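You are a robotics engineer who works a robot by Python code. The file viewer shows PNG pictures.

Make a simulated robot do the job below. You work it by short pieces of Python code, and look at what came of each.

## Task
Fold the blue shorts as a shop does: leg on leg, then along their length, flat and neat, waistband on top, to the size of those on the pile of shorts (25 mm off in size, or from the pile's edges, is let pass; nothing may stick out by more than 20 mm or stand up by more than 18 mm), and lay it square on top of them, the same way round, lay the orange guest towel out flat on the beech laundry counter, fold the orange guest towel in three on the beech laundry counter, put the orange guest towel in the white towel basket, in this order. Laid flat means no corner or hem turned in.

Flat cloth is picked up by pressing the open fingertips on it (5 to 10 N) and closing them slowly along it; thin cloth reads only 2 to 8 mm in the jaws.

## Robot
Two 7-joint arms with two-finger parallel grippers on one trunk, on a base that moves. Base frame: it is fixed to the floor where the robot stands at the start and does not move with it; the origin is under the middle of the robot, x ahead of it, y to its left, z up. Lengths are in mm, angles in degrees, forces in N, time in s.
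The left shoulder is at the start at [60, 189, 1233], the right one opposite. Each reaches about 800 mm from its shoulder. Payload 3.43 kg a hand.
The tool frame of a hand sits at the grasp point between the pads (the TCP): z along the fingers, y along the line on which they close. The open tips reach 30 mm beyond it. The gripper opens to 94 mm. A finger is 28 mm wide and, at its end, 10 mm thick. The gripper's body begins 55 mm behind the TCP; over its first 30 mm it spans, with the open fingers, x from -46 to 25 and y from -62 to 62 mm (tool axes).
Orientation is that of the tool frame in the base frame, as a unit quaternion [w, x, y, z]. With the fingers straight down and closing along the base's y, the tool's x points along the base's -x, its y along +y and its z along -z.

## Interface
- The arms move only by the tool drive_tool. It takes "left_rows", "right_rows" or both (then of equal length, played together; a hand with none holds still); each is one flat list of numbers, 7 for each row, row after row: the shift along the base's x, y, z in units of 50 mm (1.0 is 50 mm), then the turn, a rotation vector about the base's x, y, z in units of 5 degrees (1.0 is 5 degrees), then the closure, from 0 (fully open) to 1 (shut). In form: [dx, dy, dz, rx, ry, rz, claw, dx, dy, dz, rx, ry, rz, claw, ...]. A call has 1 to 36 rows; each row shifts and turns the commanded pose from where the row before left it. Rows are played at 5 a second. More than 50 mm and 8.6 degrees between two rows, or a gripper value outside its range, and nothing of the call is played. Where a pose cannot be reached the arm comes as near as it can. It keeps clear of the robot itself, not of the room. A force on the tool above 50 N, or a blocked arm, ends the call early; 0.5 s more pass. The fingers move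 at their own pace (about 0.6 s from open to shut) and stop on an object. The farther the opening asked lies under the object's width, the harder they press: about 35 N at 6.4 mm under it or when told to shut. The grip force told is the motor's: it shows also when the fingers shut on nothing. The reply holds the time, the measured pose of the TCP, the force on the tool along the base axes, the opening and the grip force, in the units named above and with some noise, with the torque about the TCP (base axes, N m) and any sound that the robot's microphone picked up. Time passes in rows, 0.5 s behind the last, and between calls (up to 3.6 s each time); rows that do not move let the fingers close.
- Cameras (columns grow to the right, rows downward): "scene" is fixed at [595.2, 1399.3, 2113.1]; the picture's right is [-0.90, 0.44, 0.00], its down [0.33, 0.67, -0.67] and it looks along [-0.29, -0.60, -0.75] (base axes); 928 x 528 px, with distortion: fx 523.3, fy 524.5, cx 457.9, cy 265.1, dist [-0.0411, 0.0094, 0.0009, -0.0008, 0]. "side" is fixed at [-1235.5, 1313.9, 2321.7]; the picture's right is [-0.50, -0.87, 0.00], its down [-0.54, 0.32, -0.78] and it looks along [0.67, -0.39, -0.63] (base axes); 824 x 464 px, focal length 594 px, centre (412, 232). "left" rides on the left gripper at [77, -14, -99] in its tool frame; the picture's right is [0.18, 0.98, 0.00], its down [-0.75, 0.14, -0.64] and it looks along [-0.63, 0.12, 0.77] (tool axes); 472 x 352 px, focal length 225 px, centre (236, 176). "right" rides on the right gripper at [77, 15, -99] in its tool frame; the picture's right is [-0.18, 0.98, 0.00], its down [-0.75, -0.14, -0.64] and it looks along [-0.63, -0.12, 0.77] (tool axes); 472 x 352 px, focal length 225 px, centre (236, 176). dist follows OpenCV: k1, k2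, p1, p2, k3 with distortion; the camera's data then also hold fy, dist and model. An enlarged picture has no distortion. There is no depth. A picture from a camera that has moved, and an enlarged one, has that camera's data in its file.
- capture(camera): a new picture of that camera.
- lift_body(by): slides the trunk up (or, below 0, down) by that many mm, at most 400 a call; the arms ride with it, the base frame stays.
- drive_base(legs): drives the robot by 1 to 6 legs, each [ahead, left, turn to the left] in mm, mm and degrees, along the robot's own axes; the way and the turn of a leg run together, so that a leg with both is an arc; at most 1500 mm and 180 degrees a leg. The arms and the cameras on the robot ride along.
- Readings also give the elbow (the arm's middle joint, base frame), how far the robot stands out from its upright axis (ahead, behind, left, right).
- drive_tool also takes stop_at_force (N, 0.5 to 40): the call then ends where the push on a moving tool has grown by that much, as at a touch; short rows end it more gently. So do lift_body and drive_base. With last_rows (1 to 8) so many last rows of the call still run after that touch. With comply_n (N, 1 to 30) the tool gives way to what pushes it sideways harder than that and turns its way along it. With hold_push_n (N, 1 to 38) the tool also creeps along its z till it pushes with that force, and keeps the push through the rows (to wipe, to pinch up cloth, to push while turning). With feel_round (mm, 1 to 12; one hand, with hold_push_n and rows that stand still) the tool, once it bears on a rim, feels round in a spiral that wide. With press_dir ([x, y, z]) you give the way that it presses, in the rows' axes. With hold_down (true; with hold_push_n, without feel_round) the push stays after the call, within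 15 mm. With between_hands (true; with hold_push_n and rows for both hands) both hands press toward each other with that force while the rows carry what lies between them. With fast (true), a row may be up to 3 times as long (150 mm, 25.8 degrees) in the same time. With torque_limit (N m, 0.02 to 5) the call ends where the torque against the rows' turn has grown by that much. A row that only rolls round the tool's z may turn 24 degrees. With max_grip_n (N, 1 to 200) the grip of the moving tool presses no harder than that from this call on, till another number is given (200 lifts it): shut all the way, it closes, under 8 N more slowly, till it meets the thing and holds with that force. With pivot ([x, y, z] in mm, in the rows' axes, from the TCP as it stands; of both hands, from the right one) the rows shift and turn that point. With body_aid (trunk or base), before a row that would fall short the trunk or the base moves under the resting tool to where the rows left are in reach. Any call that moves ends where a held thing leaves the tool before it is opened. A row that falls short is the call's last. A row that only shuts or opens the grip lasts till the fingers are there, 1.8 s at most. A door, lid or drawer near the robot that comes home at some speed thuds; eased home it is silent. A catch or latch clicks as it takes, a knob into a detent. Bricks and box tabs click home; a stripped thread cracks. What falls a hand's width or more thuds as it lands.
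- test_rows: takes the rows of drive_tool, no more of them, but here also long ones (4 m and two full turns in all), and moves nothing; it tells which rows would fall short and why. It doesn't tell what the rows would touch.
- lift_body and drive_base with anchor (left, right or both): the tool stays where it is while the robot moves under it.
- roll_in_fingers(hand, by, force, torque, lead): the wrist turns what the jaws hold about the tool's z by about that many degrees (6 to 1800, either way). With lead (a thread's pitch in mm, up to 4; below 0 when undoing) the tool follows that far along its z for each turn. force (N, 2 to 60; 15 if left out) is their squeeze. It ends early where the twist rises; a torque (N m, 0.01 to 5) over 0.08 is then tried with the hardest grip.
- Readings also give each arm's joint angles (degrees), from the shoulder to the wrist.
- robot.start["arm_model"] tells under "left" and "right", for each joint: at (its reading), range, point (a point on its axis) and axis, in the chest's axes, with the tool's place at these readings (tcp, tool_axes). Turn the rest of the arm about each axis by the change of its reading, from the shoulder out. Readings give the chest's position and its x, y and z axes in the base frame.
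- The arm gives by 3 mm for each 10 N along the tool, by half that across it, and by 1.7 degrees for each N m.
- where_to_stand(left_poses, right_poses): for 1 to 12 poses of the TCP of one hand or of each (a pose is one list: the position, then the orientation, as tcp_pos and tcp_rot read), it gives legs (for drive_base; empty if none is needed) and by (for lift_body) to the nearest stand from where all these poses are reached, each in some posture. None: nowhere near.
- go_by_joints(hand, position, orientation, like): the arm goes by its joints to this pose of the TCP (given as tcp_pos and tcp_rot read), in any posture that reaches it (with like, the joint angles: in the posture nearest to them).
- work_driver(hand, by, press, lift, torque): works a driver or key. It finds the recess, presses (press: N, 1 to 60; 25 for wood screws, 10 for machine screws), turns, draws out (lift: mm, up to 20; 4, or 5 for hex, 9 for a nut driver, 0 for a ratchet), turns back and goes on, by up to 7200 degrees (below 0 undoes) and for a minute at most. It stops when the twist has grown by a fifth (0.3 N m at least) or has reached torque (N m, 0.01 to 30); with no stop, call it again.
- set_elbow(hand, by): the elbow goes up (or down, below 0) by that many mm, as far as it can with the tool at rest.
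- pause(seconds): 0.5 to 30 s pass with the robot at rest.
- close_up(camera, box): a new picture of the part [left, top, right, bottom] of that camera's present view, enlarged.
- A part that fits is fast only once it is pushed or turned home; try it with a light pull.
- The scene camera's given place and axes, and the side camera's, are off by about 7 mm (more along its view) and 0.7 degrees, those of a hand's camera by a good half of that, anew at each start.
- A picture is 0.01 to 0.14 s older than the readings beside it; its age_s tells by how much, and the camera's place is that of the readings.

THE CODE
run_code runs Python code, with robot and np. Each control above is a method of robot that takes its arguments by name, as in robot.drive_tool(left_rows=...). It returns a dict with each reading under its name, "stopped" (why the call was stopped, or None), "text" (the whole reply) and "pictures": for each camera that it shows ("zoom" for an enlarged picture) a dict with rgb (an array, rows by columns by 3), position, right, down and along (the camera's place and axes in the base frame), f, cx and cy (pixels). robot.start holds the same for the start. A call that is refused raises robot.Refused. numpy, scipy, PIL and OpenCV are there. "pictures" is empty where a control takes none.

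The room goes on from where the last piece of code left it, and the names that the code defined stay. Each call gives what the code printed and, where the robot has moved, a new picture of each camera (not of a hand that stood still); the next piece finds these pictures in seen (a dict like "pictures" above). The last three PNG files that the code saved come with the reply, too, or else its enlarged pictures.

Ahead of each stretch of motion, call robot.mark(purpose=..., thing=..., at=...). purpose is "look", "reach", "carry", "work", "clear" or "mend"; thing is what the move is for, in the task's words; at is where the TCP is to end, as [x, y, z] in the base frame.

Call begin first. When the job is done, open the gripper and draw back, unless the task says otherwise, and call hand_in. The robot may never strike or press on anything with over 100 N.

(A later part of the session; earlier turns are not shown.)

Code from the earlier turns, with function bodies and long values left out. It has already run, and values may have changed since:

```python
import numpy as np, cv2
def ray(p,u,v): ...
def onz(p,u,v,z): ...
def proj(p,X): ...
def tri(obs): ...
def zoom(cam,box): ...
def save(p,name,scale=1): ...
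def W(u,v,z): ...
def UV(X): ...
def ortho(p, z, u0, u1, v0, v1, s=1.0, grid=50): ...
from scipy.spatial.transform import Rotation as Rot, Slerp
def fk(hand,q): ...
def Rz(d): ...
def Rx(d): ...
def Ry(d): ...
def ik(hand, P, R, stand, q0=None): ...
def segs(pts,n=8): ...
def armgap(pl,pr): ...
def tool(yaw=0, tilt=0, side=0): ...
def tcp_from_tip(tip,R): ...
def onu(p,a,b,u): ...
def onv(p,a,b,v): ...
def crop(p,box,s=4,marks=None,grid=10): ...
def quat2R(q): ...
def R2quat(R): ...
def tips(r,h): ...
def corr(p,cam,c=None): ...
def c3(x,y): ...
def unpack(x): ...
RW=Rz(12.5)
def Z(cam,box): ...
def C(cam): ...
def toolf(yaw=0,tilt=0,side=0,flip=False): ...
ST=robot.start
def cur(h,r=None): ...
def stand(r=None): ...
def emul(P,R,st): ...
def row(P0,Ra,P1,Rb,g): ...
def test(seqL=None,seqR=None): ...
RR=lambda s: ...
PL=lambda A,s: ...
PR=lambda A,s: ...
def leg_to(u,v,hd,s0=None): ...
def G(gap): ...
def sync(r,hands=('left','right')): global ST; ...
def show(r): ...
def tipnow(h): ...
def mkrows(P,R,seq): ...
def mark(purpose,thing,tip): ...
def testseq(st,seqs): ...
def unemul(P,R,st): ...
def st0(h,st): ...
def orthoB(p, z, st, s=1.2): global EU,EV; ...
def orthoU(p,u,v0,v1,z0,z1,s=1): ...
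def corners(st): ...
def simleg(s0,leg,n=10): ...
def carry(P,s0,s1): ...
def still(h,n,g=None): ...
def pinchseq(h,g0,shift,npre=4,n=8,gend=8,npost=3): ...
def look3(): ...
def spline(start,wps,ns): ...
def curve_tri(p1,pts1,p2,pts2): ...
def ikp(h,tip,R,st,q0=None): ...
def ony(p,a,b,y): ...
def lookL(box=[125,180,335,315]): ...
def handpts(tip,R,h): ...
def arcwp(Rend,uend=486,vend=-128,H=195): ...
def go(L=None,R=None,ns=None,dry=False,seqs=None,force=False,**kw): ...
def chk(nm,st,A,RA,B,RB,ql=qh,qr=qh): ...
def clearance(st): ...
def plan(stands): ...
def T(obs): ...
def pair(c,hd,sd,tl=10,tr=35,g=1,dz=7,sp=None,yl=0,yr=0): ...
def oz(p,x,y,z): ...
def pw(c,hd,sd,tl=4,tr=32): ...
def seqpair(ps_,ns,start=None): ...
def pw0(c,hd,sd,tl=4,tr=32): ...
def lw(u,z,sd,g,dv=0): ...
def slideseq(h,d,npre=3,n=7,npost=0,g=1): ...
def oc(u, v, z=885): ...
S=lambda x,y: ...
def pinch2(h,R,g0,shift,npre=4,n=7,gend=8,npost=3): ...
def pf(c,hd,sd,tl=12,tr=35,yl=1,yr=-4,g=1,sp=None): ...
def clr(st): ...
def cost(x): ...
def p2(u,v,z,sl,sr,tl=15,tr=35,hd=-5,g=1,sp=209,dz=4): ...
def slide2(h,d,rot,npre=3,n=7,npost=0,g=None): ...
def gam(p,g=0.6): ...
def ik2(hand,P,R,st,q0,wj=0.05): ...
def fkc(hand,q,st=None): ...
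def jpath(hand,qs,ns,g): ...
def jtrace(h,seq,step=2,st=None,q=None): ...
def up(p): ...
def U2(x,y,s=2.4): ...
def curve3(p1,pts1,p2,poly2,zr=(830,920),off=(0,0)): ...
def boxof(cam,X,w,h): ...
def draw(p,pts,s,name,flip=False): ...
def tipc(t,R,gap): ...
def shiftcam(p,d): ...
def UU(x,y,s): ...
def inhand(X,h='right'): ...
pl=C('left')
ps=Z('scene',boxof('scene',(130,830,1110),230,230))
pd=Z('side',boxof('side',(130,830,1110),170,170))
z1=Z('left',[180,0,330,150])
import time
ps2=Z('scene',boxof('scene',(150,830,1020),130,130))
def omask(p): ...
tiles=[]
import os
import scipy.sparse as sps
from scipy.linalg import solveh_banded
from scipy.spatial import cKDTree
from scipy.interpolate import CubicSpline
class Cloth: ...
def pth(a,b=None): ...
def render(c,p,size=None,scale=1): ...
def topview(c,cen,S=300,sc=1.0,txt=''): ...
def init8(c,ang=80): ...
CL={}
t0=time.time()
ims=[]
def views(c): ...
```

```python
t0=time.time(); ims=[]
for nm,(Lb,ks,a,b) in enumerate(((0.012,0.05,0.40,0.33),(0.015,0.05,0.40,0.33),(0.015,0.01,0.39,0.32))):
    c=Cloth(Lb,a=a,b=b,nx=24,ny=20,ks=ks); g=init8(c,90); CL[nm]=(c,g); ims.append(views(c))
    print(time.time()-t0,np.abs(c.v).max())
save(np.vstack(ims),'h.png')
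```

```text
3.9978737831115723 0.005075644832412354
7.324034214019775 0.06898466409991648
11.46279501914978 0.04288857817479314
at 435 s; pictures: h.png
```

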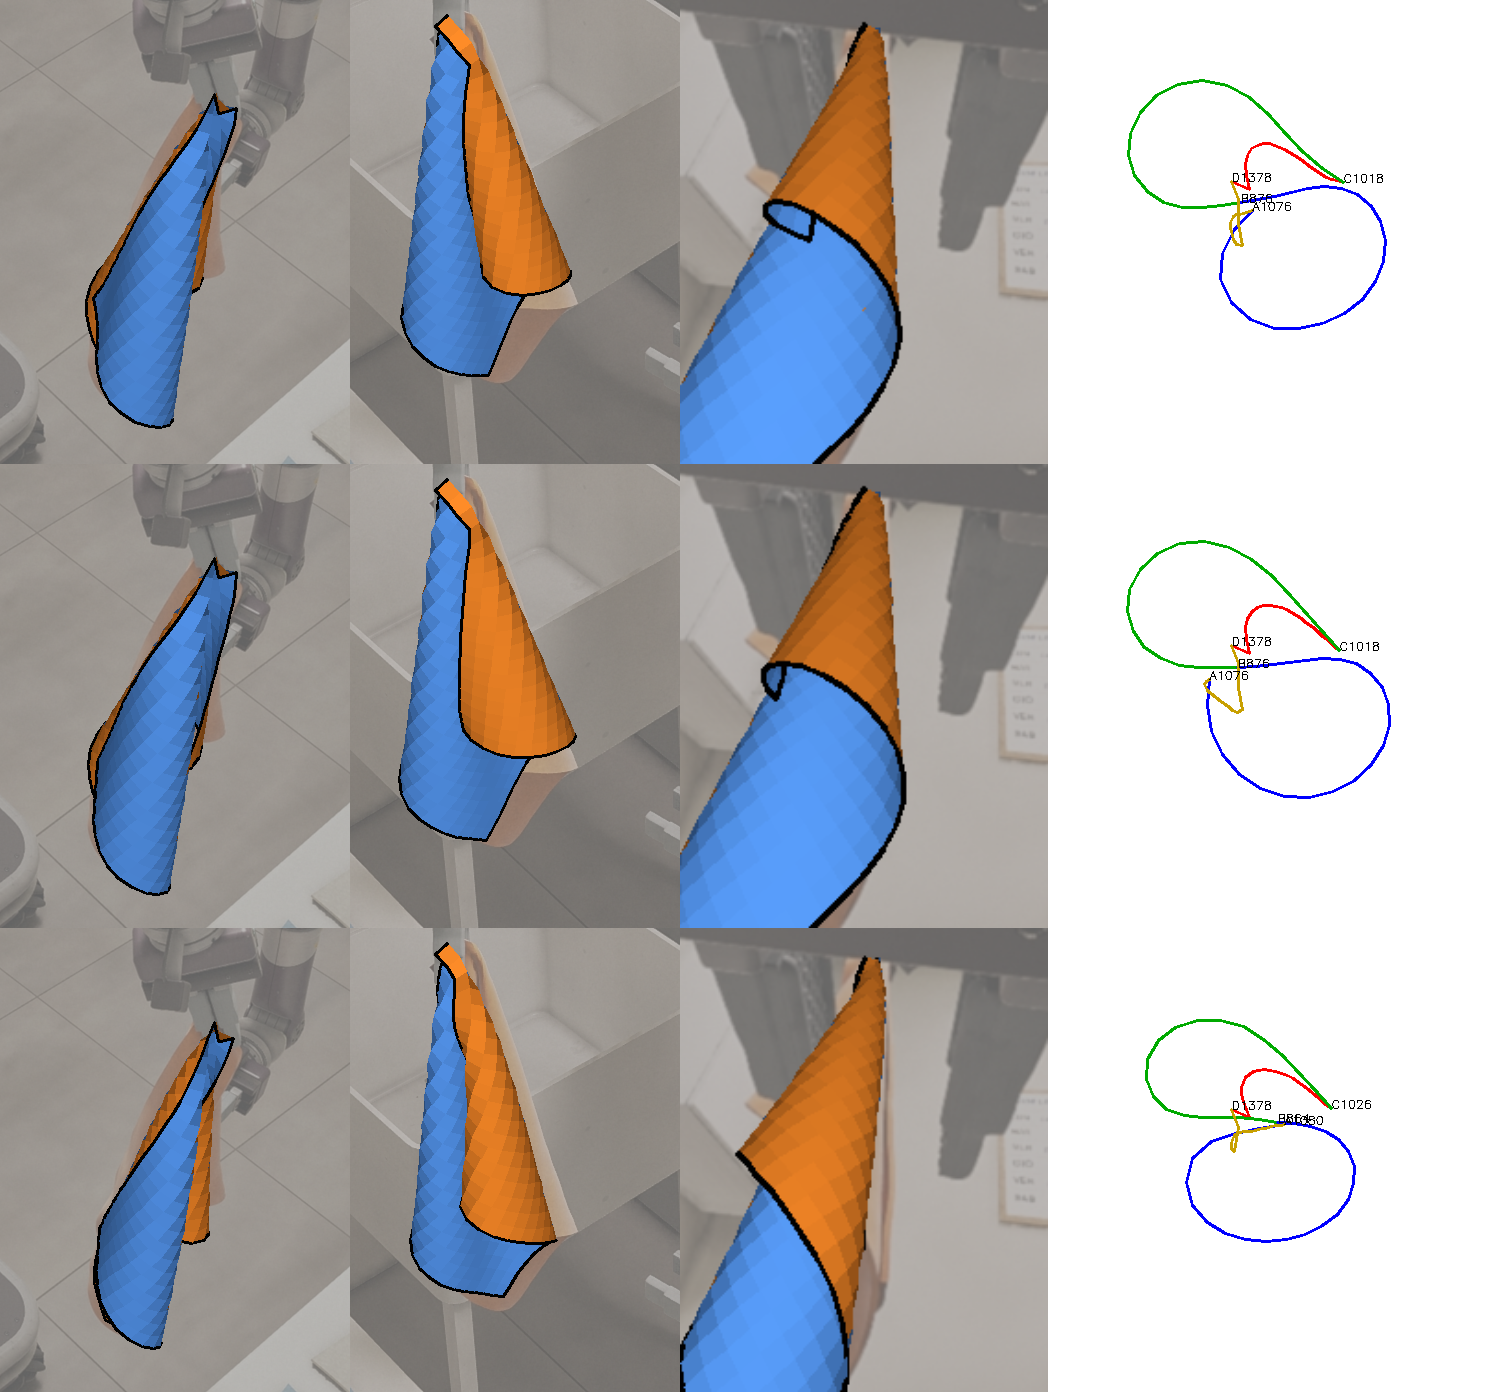

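```python
import copy
def clear(c,corner):
    P=c.S@c.x; Xc=c.X[corner]; dm=np.linalg.norm(c.SX-Xc,axis=1); near=dm<0.03; far=dm>0.11
    return cKDTree(P[far]).query(P[near])[0].min()*1e3
t0=time.time()
c0=Cloth(0.014,a=0.41,b=0.34,nx=22,ny=18,ks=0.05); g0=init8(c0,100); c0.damp=2.5
tip0,Rr0,_=tipnow('right'); tiles=[topview(c0,(160,850),300,1.0,'start %d'%clear(c0,c0.I[-1,0]))]
for tl,sd in ((-45,-24),(-90,0),(-120,0),(-90,40),(-90,-40),(-90,80),(-90,-80),(0,-60),(0,30),(40,-24),(-45,40)):
    c=copy.copy(c0); c.x=c0.x.copy(); c.v=c0.v*0
    R=Rz(45)@tool(178,tl,sd); c.run([g0],[pth((tip0,Rr0),(tip0,R))],1.5); c.run([g0],[pth((tip0,R))],1.5)
    tiles.append(topview(c,(160,850),300,1.0,'tilt %d side %d  C %d A %d'%(tl,sd,clear(c,c.I[-1,0]),clear(c,c.I[0,-1]))))
save(np.vstack([np.hstack(tiles[i:i+4]) for i in (0,4,8)]),'h.png'); save(views(c0),'v.png'); print(time.time()-t0)
```

```text
26.049776077270508
at 435 s; pictures: h.png, v.png
```

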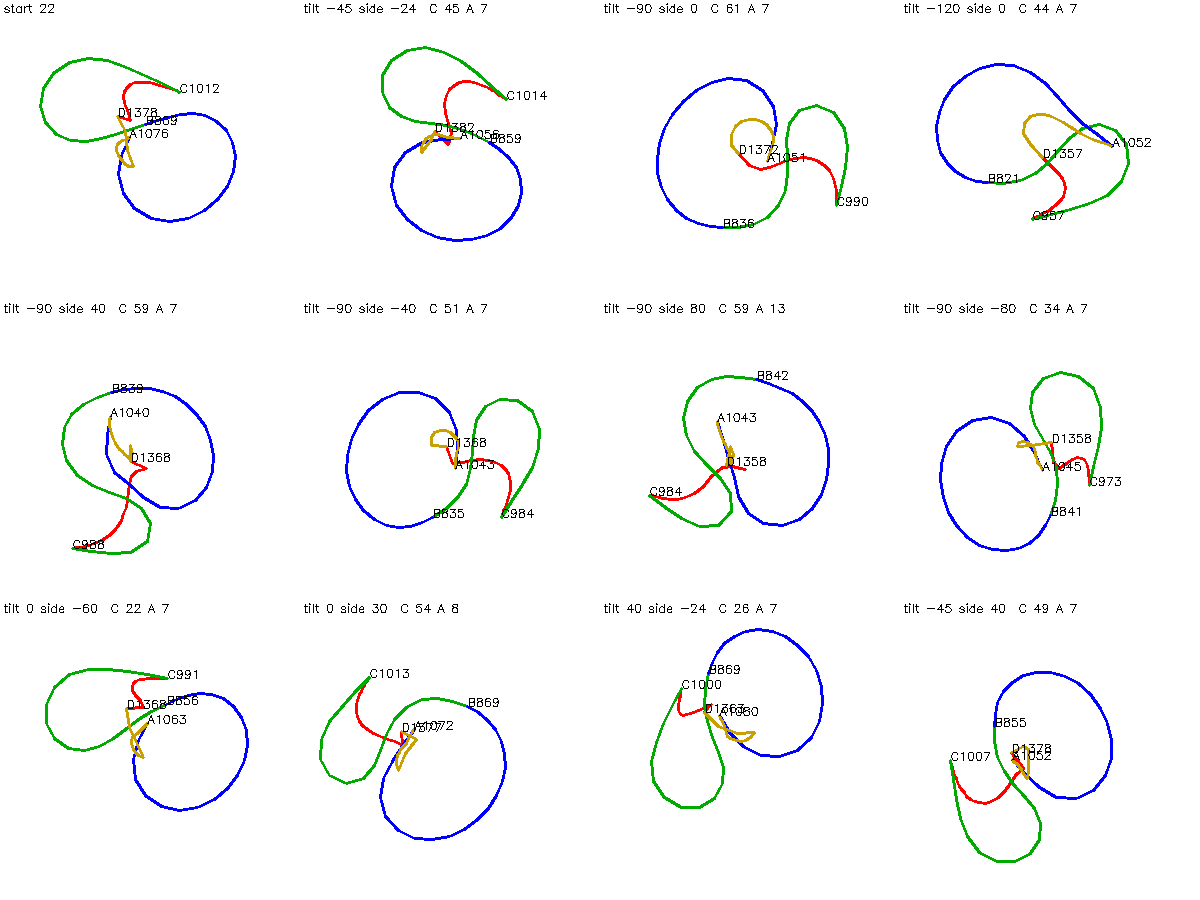

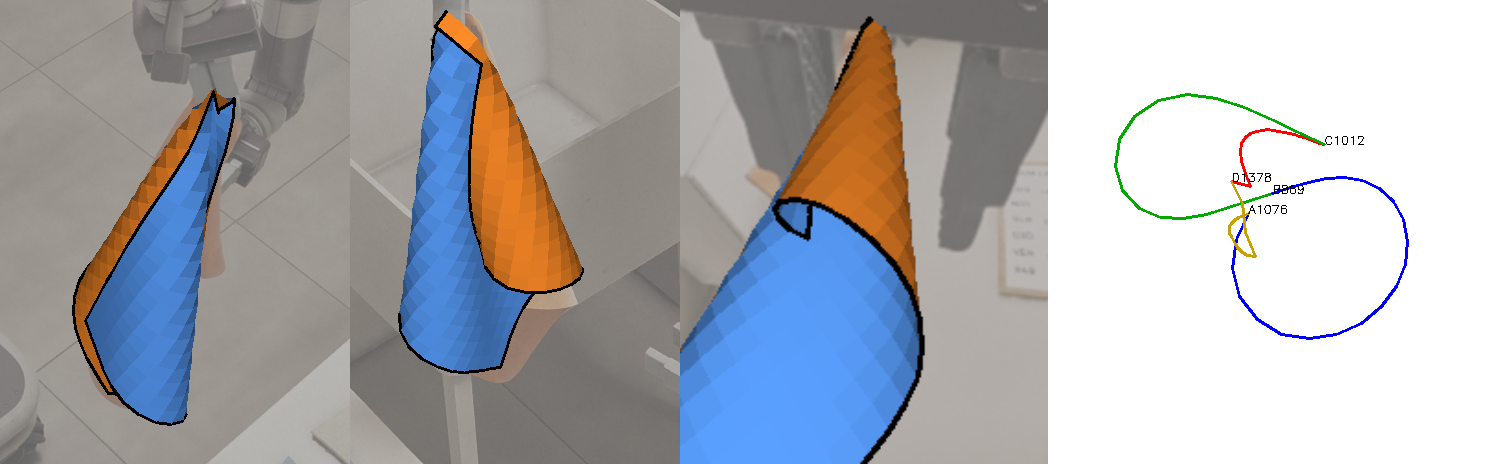

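```python
for tip in ((175,920,1400),(175,960,1420),(200,960,1470)):
  for yw,tl,sd in ((60,-60,0),(75,-75,15),(90,-90,30),(90,-70,15),(70,-90,10),(100,-80,30)):
    R=Rz(yw)@tool(178,tl,sd); s=spline(tipnow('right'),[(tip,R,1.0)],[14]); q=np.array(ST['right_joint angles'],float); em=0
    for P,R_,g in s: e,q=ik2('right',P,R_,stand(),q); em=max(em,e)
    t=robot.test_rows(right_rows=mkrows(*cur('right'),s)[0])['text']
    print(tip,(yw,tl,sd),round(em,1),q.round().astype(int).tolist(),'every row is in reach' in t)
```

```text
(175, 920, 1400) (60, -60, 0) 3.2 [-36, 24, -2, 114, -82, 53, -52] True
(175, 920, 1400) (75, -75, 15) 10.4 [-35, -16, 68, 82, -104, 53, -61] True
(175, 920, 1400) (90, -90, 30) 30.3 [-25, -16, 65, 98, -148, 53, -47] False
(175, 920, 1400) (90, -70, 15) 0.0 [-29, 15, 6, 131, -133, 49, -37] True
(175, 920, 1400) (70, -90, 10) 51.4 [-32, -16, 73, 80, -116, 53, -48] False
(175, 920, 1400) (100, -80, 30) 0.7 [-22, -16, 60, 105, -156, 53, -42] True
(175, 960, 1420) (60, -60, 0) 0.0 [-33, 25, 3, 101, -78, 53, -62] True
(175, 960, 1420) (75, -75, 15) 2.6 [-32, -3, 54, 83, -106, 53, -61] True
(175, 960, 1420) (90, -90, 30) 9.4 [-23, -16, 74, 84, -149, 53, -49] True
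(175, 960, 1420) (90, -70, 15) 0.0 [-25, 17, 5, 122, -131, 43, -43] True
(175, 960, 1420) (70, -90, 10) 32.4 [-30, -16, 88, 55, -114, 53, -57] False
(175, 960, 1420) (100, -80, 30) 0.7 [-19, 3, 34, 113, -160, 53, -40] True
(200, 960, 1470) (60, -60, 0) 0.0 [-30, 19, 2, 100, -74, 52, -72] True
(200, 960, 1470) (75, -75, 15) 0.0 [-29, 16, 4, 116, -110, 52, -57] True
(200, 960, 1470) (90, -90, 30) 0.8 [-19, -15, 58, 97, -154, 53, -46] True
(200, 960, 1470) (90, -70, 15) 0.0 [-21, 10, 4, 121, -128, 35, -52] True
(200, 960, 1470) (70, -90, 10) 24.6 [-28, -16, 69, 75, -117, 53, -54] False
(200, 960, 1470) (100, -80, 30) 2.4 [-15, 2, 22, 120, -162, 45, -41] True
at 435 s; pictures: scene, side
```

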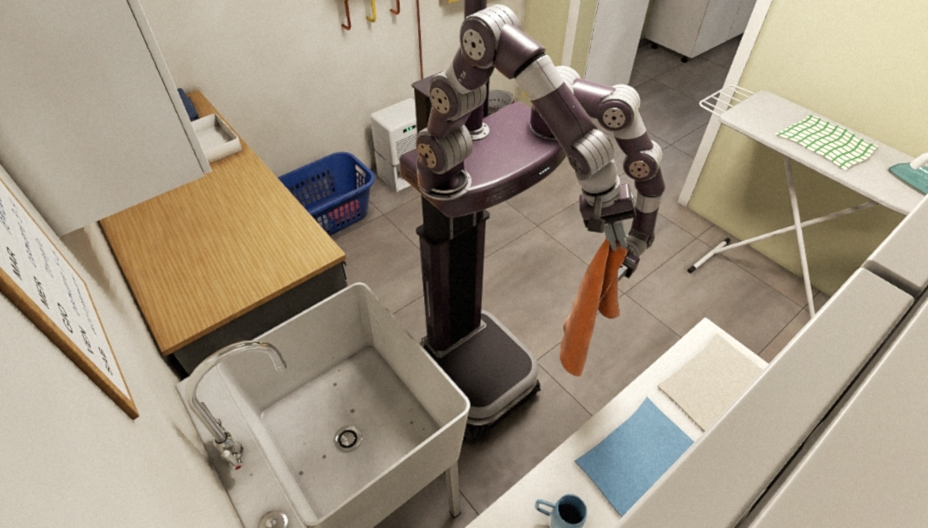

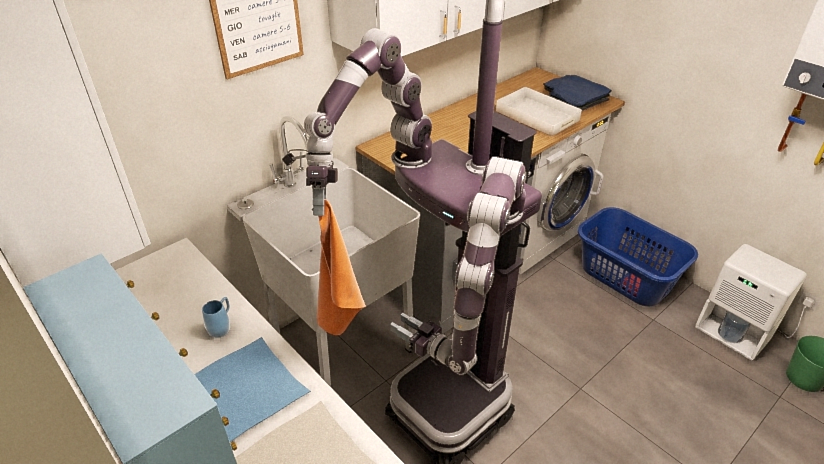

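```python
t0=time.time(); rows=[]
VAR=[(c0,g0)]
for Lb,ks,a,b,ang,mus in ((0.012,0.05,0.40,0.33,90,0.8),(0.017,0.15,0.40,0.35,75,0.6),(0.014,0.02,0.41,0.35,110,0.6)):
    c=Cloth(Lb,a=a,b=b,nx=21,ny=18,ks=ks,mus=mus); g=init8(c,ang); c.damp=2.5; VAR.append((c,g))
def fork(c0):
    c=copy.copy(c0); c.x=c0.x.copy(); c.v=c0.v*0; return c
for cc,g in VAR:
    tiles=[topview(cc,(160,850),260,0.9,'start %d'%clear(cc,cc.I[-1,0]))]
    for yw,tl,sd in ((60,-60,0),(75,-75,15),(90,-70,15),(75,-80,-15)):
        c=fork(cc); R=Rz(yw)@tool(178,tl,sd); c.run([g],[pth((tip0,Rr0),(tip0,R))],1.5); c.run([g],[pth((tip0,R))],1.3)
        tiles.append(topview(c,(160,850),260,0.9,'%d %d %d  C %d'%(yw,tl,sd,clear(c,c.I[-1,0]))))
    rows.append(np.hstack(tiles))
save(np.vstack(rows),'h.png'); print(time.time()-t0)
```

```text
62.92005801200867
at 435 s; pictures: h.png
```

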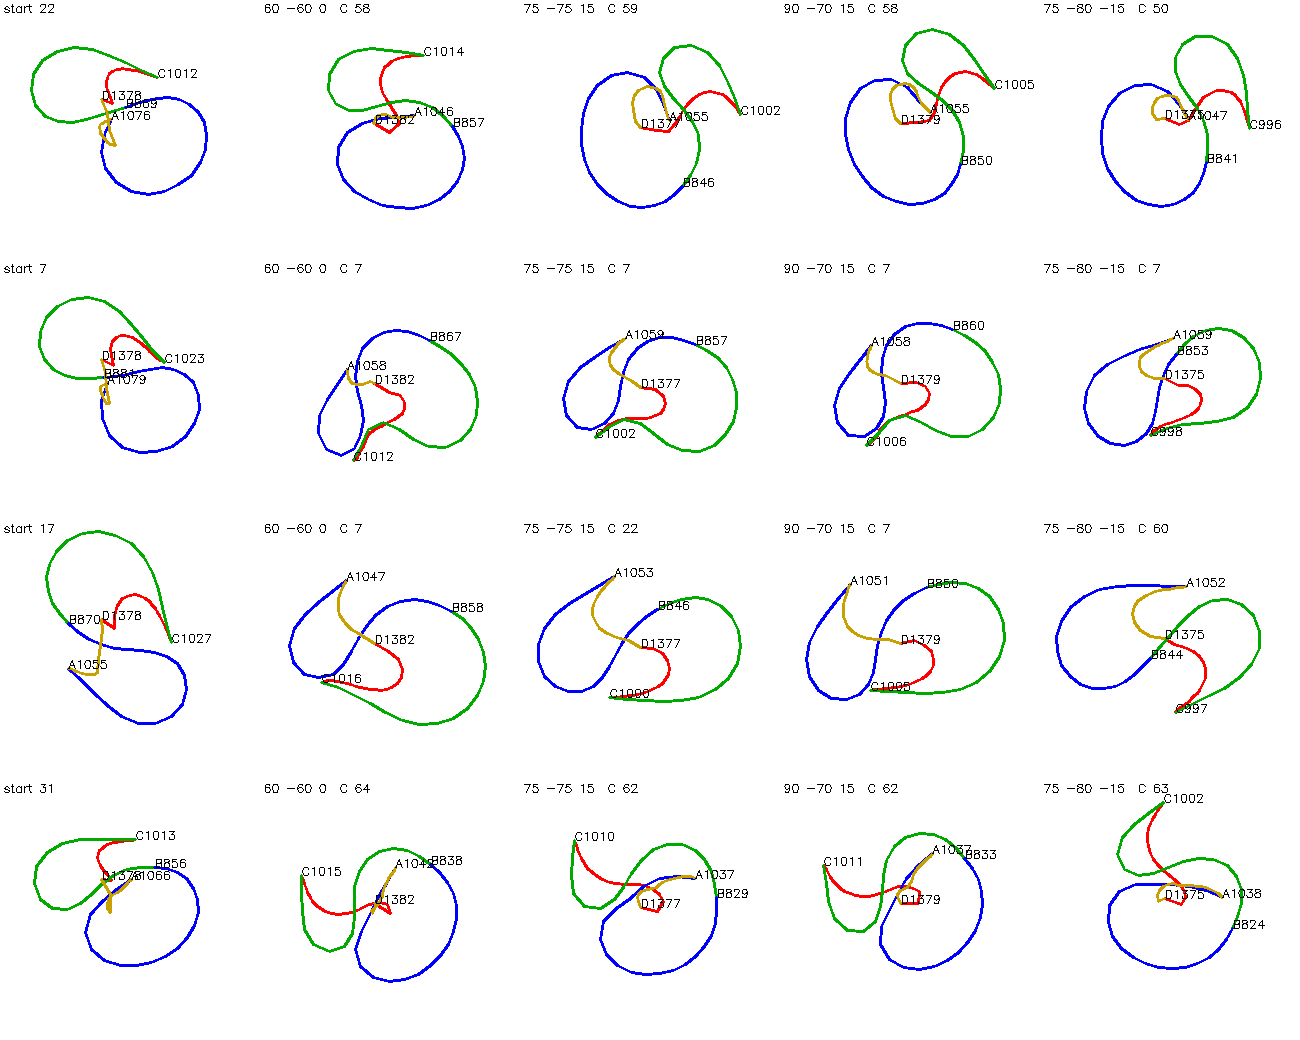

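```python
def topfill(c,cen,S=260,sc=0.35,txt=''):
    im=np.full((S,S,3),255,np.uint8); x=c.x*1e3; q=np.c_[S/2-(x[:,1]-cen[1])*sc,S/2-(x[:,0]-cen[0])*sc]; I=c.I
    Q=np.stack([I[:-1,:-1],I[1:,:-1],I[1:,1:],I[:-1,1:]],-1).reshape(-1,4)
    for k in np.argsort(x[Q,2].mean(1)):
        qq=Q[k]; nrm=np.cross(x[qq[2]]-x[qq[0]],x[qq[3]]-x[qq[1]]); cs=nrm[2]/np.linalg.norm(nrm)
        col=np.array((255,140,40) if cs>0 else (90,160,255))*(0.4+0.6*abs(cs)); cv2.fillConvexPoly(im,q[qq].round().astype(np.int32),tuple(map(float,col)))
        for a_,b_ in zip(qq,np.roll(qq,1)):
            ia,ja=divmod(a_,c.ny); ib,jb=divmod(b_,c.ny)
            if (ia==ib and ia in(0,c.nx-1)) or (ja==jb and ja in(0,c.ny-1)): cv2.line(im,tuple(q[a_].round().astype(int)),tuple(q[b_].round().astype(int)),(0,0,0),2)
    for nme,i in (('D',I[0,0]),('C',I[-1,0]),('B',I[-1,-1]),('A',I[0,-1])): cv2.putText(im,nme,tuple(q[i].round().astype(int)),0,0.45,(200,0,0),1)
    cv2.putText(im,txt,(3,12),0,0.4,(0,0,0),1); return im
t0=time.time(); rows=[]
for cc,g in VAR[:3]:
    tiles=[]
    for a in (0,60,120,180,240,300):
        c=fork(cc); c.table=0.84; c.damp=1.5; d=np.array([np.cos(np.radians(a)),np.sin(np.radians(a)),0])
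        f=lambda t:(tip0+d*520*t**1.3+np.array([0,0,-(tip0[2]-860)*t]),Rr0)
        c.run([g],[f],3.0,0.0125); c.run([g],[lambda t:f(1)],0.4,0.0125)
        tiles.append(topfill(c,(c.x.mean(0)*1e3),250,0.38,'dir %d'%a))
    rows.append(np.hstack(tiles))
save(np.vstack(rows),'h.png'); print(time.time()-t0)
```

```text
50.99667501449585
at 435 s; pictures: h.png
```

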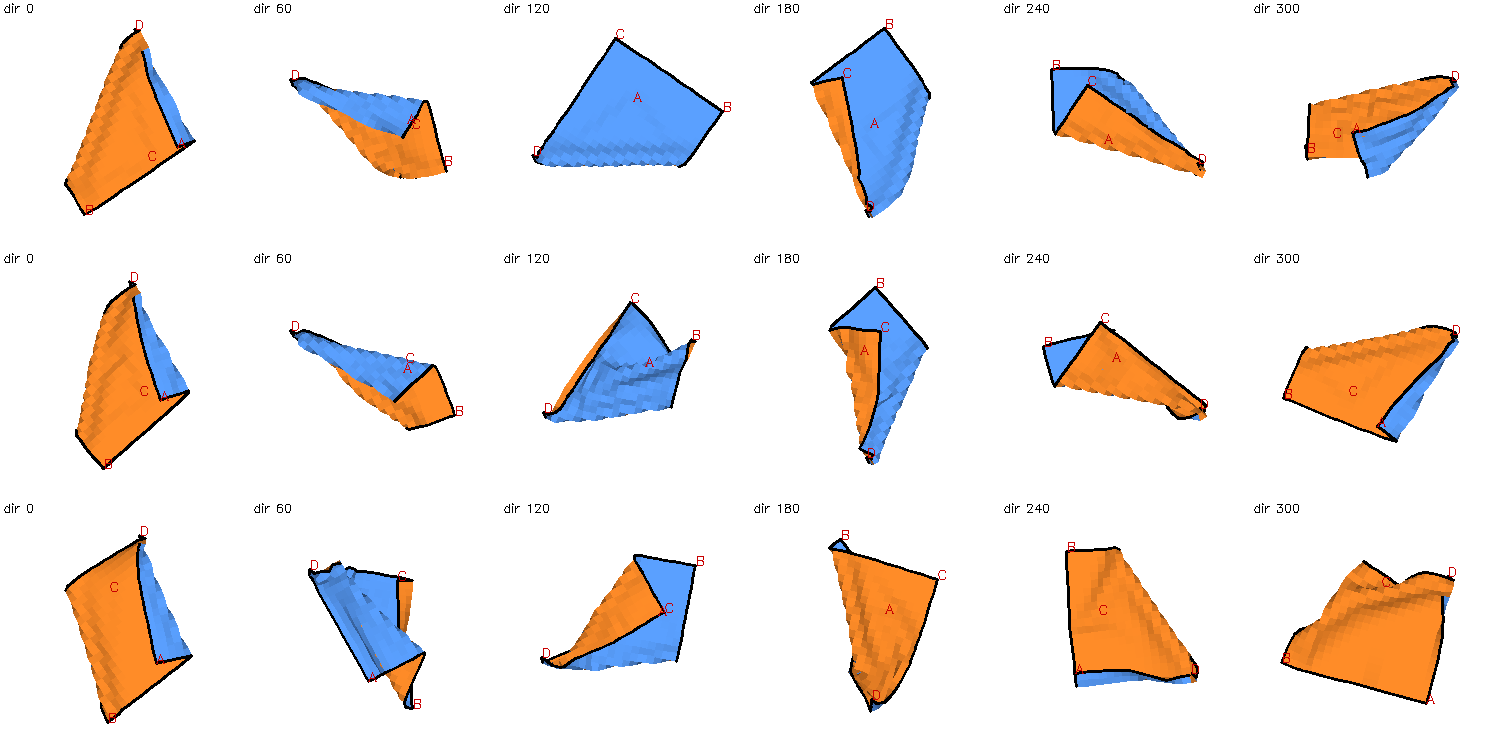

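```python
zr=Z('right',[260,0,400,190]); im=zr['rgb'].copy()
cq=UU(590,425,2)
ims=[]
for p,s in ((zr,2),(ps2,1.4)):
    im=cv2.resize(gam(p['rgb'],0.8),None,fx=s,fy=s,interpolation=cv2.INTER_CUBIC); 
    o=UV(z1['position']); X=oz(z1,*cq,988)
    for u in (120,140,160,180,200,220):
        Y=o+(X-o)*(u-o[0])/(X[0]-o[0]); q=proj(p,(RW@Y)[None])[0]*s
        cv2.circle(im,tuple(q.round().astype(int)),3,(0,255,255),-1); cv2.putText(im,str(u),tuple((q+[5,0]).round().astype(int)),0,0.45,(0,255,255),1)
        if p is zr: print(Y.round())
    ims.append(im)
save(ims[0],'a.png'); save(ims[1][100:700,400:900],'b.png',1.5)
```

```text
[120. 781. 987.]
[140. 784. 992.]
[160. 788. 996.]
[ 180.  792. 1001.]
[ 200.  796. 1006.]
[ 220.  799. 1010.]
at 435 s; pictures: a.png, b.png
```

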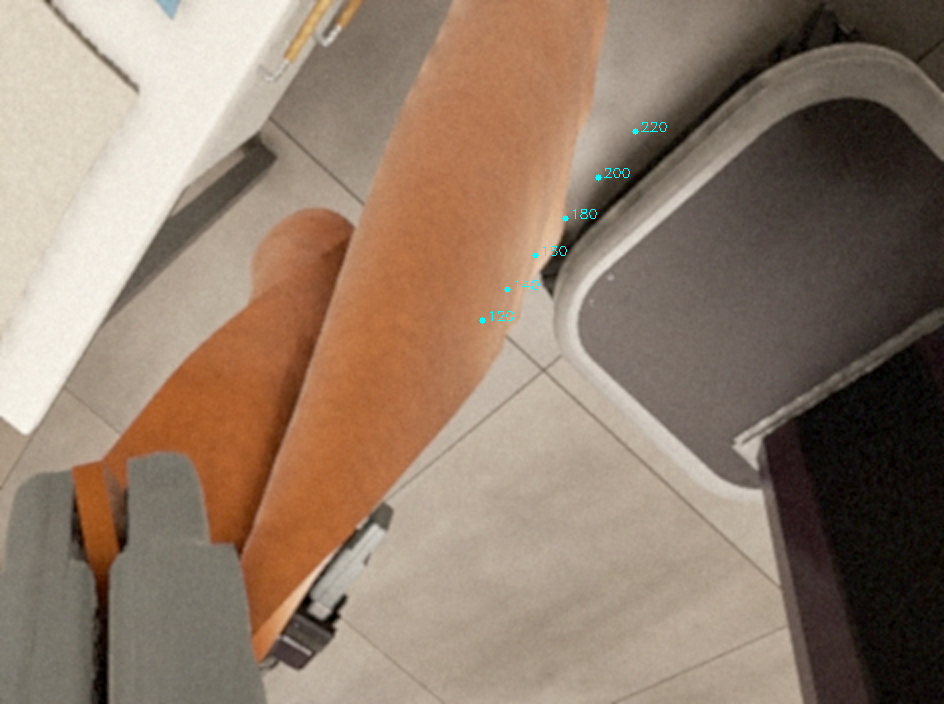

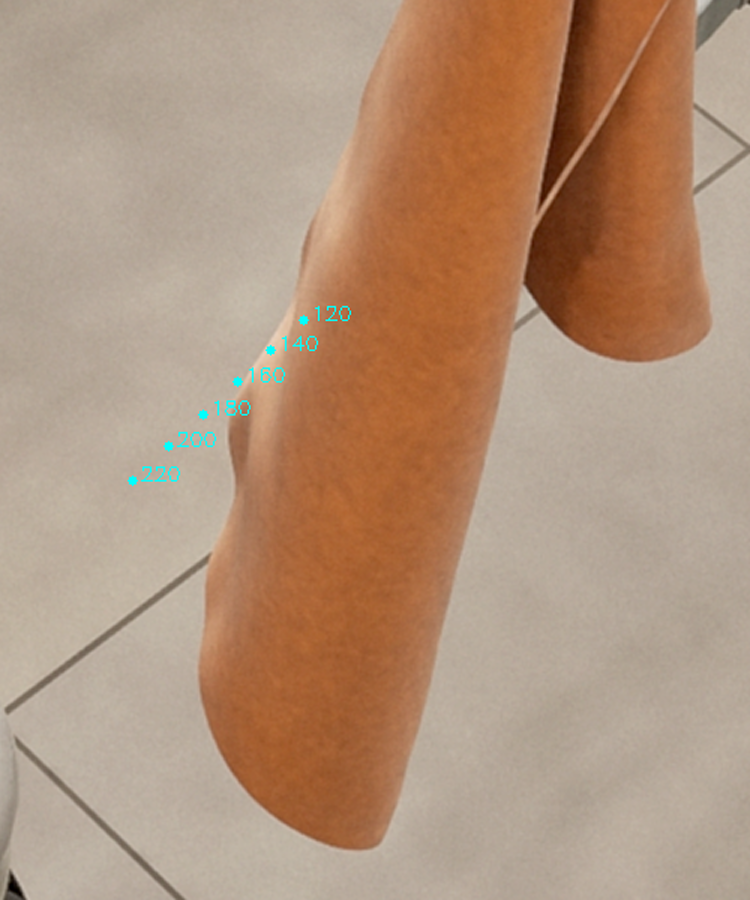

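```python
def quads(c): I=c.I; return np.stack([I[:-1,:-1],I[1:,:-1],I[1:,1:],I[:-1,1:]],-1).reshape(-1,4)
def cmask(c,p,sc=0.5):
    X=(c.x*1e3)@RW.T; q=(proj(p,X)*sc).round().astype(np.int32); H,Wd=p['rgb'].shape[:2]; m=np.zeros((int(H*sc),int(Wd*sc)),np.uint8)
    for qq in quads(c): cv2.fillConvexPoly(m,q[qq],1)
    return m
TG=[]
for p,sc in ((ps,0.5),(pd,0.5),(z1,0.4),(zr,0.4)):
    m=omask(p) if p is not zr else ((cv2.cvtColor(p['rgb'],cv2.COLOR_RGB2HSV)[...,1]>75)&(cv2.cvtColor(p['rgb'],cv2.COLOR_RGB2HSV)[...,0]<18)).astype(np.uint8)
    m=cv2.morphologyEx(m,cv2.MORPH_OPEN,np.ones((5,5))); m=cv2.morphologyEx(m,cv2.MORPH_CLOSE,np.ones((9,9)))
    H,Wd=m.shape; TG.append((p,sc,cv2.resize(m,(int(Wd*sc),int(H*sc)),interpolation=cv2.INTER_NEAREST)))
HEM=np.array([(81,870,1062),(70,843,1042),(84,819,1027),(92,806,1016),(114,786,986),(133,788,965),(154,796,952)],float)
def mk(par,x0=None):
    Lb,ks,a,b,ang,ox,oz_,mus=par
    c=Cloth(Lb,a=a,b=b,nx=21,ny=18,ks=ks,mus=mus,th=0.0075); tip,R=tip0,Rr0
    ids=np.array([c.I[0,0],c.I[1,0],c.I[0,1],c.I[1,1]]); an=np.radians(ang); bis=np.array([-np.sin(an),0,np.cos(an)]); per=np.array([-np.cos(an),0,-np.sin(an)])
    loc=np.array([ox,0,oz_])+c.X[ids,:1]*(bis+per)/2**.5+c.X[ids,1:]*(bis-per)/2**.5
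    c.x=x0.copy(); xs=c.x[ids].copy(); tg=tip/1e3+loc@R.T; c.damp=12
    for k in range(40): t_=min(1,k/25); c.pins=[(ids,xs*(1-t_)+tg*t_)]; c.step(0.015)
    c.damp=3; g=(ids,loc); c.run([g],[pth((tip,R))],1.6,0.016); return c,g
def score(c):
    s=0
    for (p,sc,m),w in zip(TG,(1,1,.5,.5)):
        k=cmask(c,p,sc); s+=w*(1-(k&m).sum()/(k|m).sum())
    e=c.x[c.I[:,-1]]*1e3; e=np.vstack([e[:-1]*(1-t)+e[1:]*t for t in (0,.25,.5,.75)]); s+=cKDTree(e).query(HEM)[0].mean()/60
    s+=np.linalg.norm(c.x[c.I[-1,0]]*1e3-[135,785,990])/150
    return s
rng=np.random.default_rng(0); POP=[]
lo=np.array([0.008,0.01,0.38,0.30,60,-0.005,-0.04,0.3]); hi=np.array([0.019,0.4,0.45,0.38,120,0.025,-0.015,1.0])
def search(T):
    t0=time.time()
    while time.time()-t0<T:
        if len(POP)<4: par=np.array([0.013,0.06,0.41,0.34,90,0.01,-0.025,0.6])+rng.normal(size=8)*(hi-lo)*0.15; x0=VAR[1+len(POP)%2][0].x
        else: b_=POP[int(rng.integers(0,4))]; par=b_[1]+rng.normal(size=8)*(hi-lo)*0.13; x0=b_[2].x
        par=np.clip(par,lo,hi)
        try: c,g=mk(par,x0)
        except Exception as e: continue
        POP.append((score(c),par,c,g)); POP.sort(key=lambda x:x[0])
    print(len(POP))
    for p in POP[:5]: print(round(p[0],3),[round(float(x),3) for x in p[1]])
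search(100); save(np.vstack([views(p[2]) for p in POP[:2]]),'h.png')
```

```text
144
1.098 [0.012, 0.01, 0.416, 0.322, 68.167, -0.004, -0.029, 0.371]
1.123 [0.012, 0.01, 0.421, 0.327, 64.548, -0.0, -0.031, 1.0]
1.141 [0.011, 0.01, 0.425, 0.334, 68.842, -0.002, -0.036, 0.927]
1.175 [0.01, 0.01, 0.409, 0.319, 60.159, -0.005, -0.032, 0.733]
1.183 [0.011, 0.01, 0.406, 0.324, 61.808, -0.002, -0.031, 0.443]
at 435 s; pictures: h.png
```

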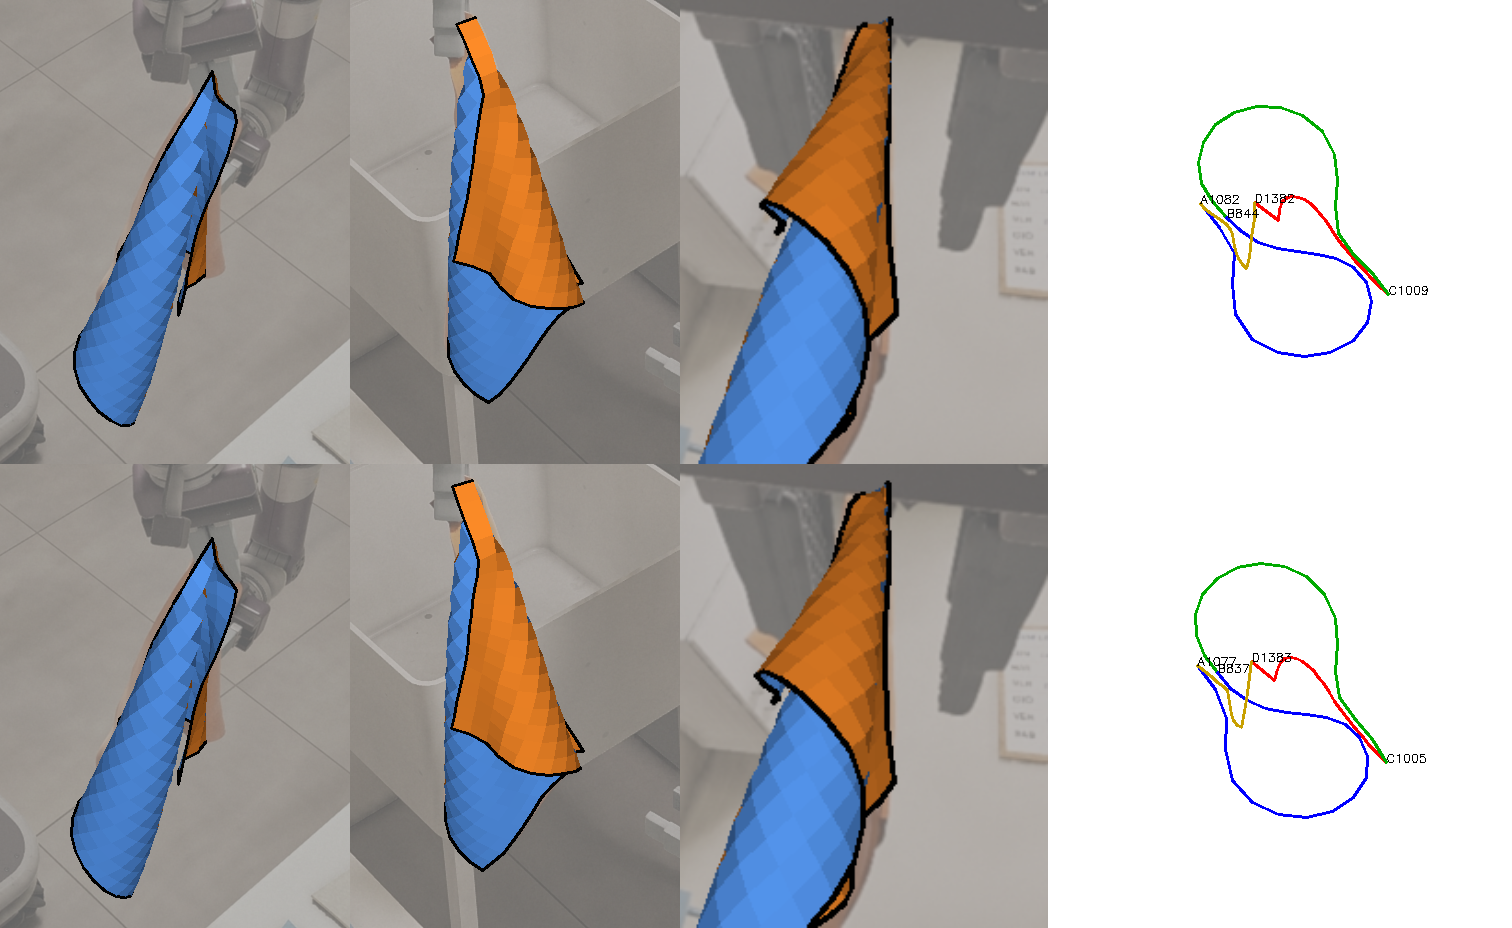

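```python
lo=np.array([0.008,0.001,0.37,0.29,40,-0.02,-0.045,0.3]); hi=np.array([0.022,0.03,0.45,0.38,110,0.02,-0.01,1.0])
search(150); save(np.vstack([views(p[2]) for p in POP[:2]]),'h.png')
```

```text
349
1.098 [0.012, 0.01, 0.416, 0.322, 68.167, -0.004, -0.029, 0.371]
1.099 [0.013, 0.007, 0.418, 0.314, 72.872, -0.006, -0.026, 0.427]
1.113 [0.008, 0.011, 0.424, 0.324, 63.262, -0.007, -0.03, 1.0]
1.12 [0.01, 0.008, 0.411, 0.324, 74.597, -0.002, -0.028, 0.524]
1.123 [0.012, 0.01, 0.421, 0.327, 64.548, -0.0, -0.031, 1.0]
at 435 s; pictures: h.png
```

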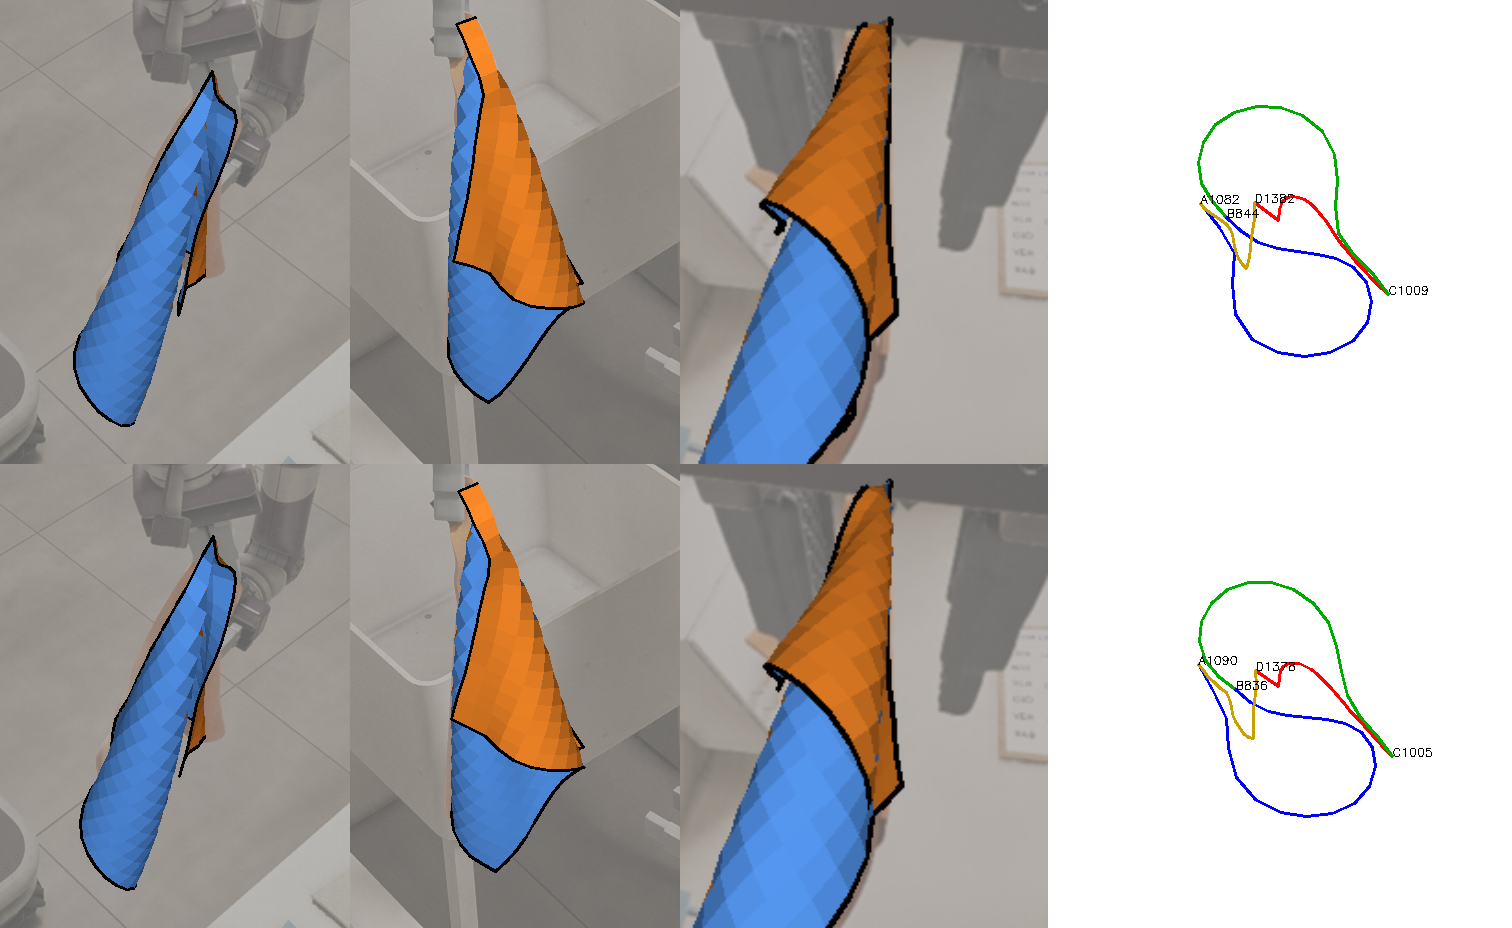

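```python
for tip in ((190,960,1480),(200,930,1520)):
  for yw,tl,sd in ((60,-90,0),(60,-110,-10),(75,-100,-15),(75,-120,-15),(45,-100,0),(90,-100,-30)):
    R=Rz(yw)@tool(178,tl,sd); e,q=ik2('right',tcp_from_tip(tip,R),R,stand(),np.array([-15,20,0,105,30,-60,-160.])); print(tip,(yw,tl,sd),round(e,1),q.round().astype(int).tolist())
t0=time.time(); rows=[]
MOD=[POP[0][2:],POP[3][2:],VAR[0],VAR[1],VAR[2]]
for cc,g in MOD:
    tiles=[topview(cc,(160,850),260,0.9,'start %d'%clear(cc,cc.I[-1,0]))]
    for yw,tl,sd in ((60,-90,0),(60,-110,-10),(75,-125,-15),(90,-100,-40)):
        c=fork(cc); c.damp=2.5; R=Rz(yw)@tool(178,tl,sd); c.run([g],[pth((tip0,Rr0),(tip0,R))],2.0,0.015); c.run([g],[pth((tip0,R))],1.5,0.015)
        tiles.append(topview(c,(160,850),260,0.9,'%d %d %d  C %d'%(yw,tl,sd,clear(c,c.I[-1,0]))))
    rows.append(np.hstack(tiles))
save(np.vstack(rows),'h.png'); print(time.time()-t0)
```

```text
(190, 960, 1480) (60, -90, 0) 109.7 [-30, 39, -12, 136, 49, -88, -170]
(190, 960, 1480) (60, -110, -10) 71.2 [-32, 51, -12, 125, 57, -105, -170]
(190, 960, 1480) (75, -100, -15) 38.2 [-28, 39, -12, 134, 43, -89, -170]
(190, 960, 1480) (75, -120, -15) 27.3 [-29, 52, -12, 124, 48, -110, -170]
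(190, 960, 1480) (45, -100, 0) 128.2 [-34, 49, -12, 127, 65, -101, -170]
(190, 960, 1480) (90, -100, -30) 0.0 [-24, 24, 4, 129, 31, -79, -161]
(200, 930, 1520) (60, -90, 0) 117.0 [-31, 33, -12, 142, 50, -90, -170]
(200, 930, 1520) (60, -110, -10) 74.3 [-33, 43, -12, 132, 58, -107, -170]
(200, 930, 1520) (75, -100, -15) 45.5 [-28, 30, -12, 141, 42, -89, -170]
(200, 930, 1520) (75, -120, -15) 29.6 [-29, 44, -12, 132, 48, -110, -170]
(200, 930, 1520) (45, -100, 0) 131.6 [-35, 44, -12, 133, 67, -104, -170]
(200, 930, 1520) (90, -100, -30) 0.0 [-24, 14, 3, 135, 32, -74, -164]
26.087963819503784
at 435 s; pictures: h.png
```

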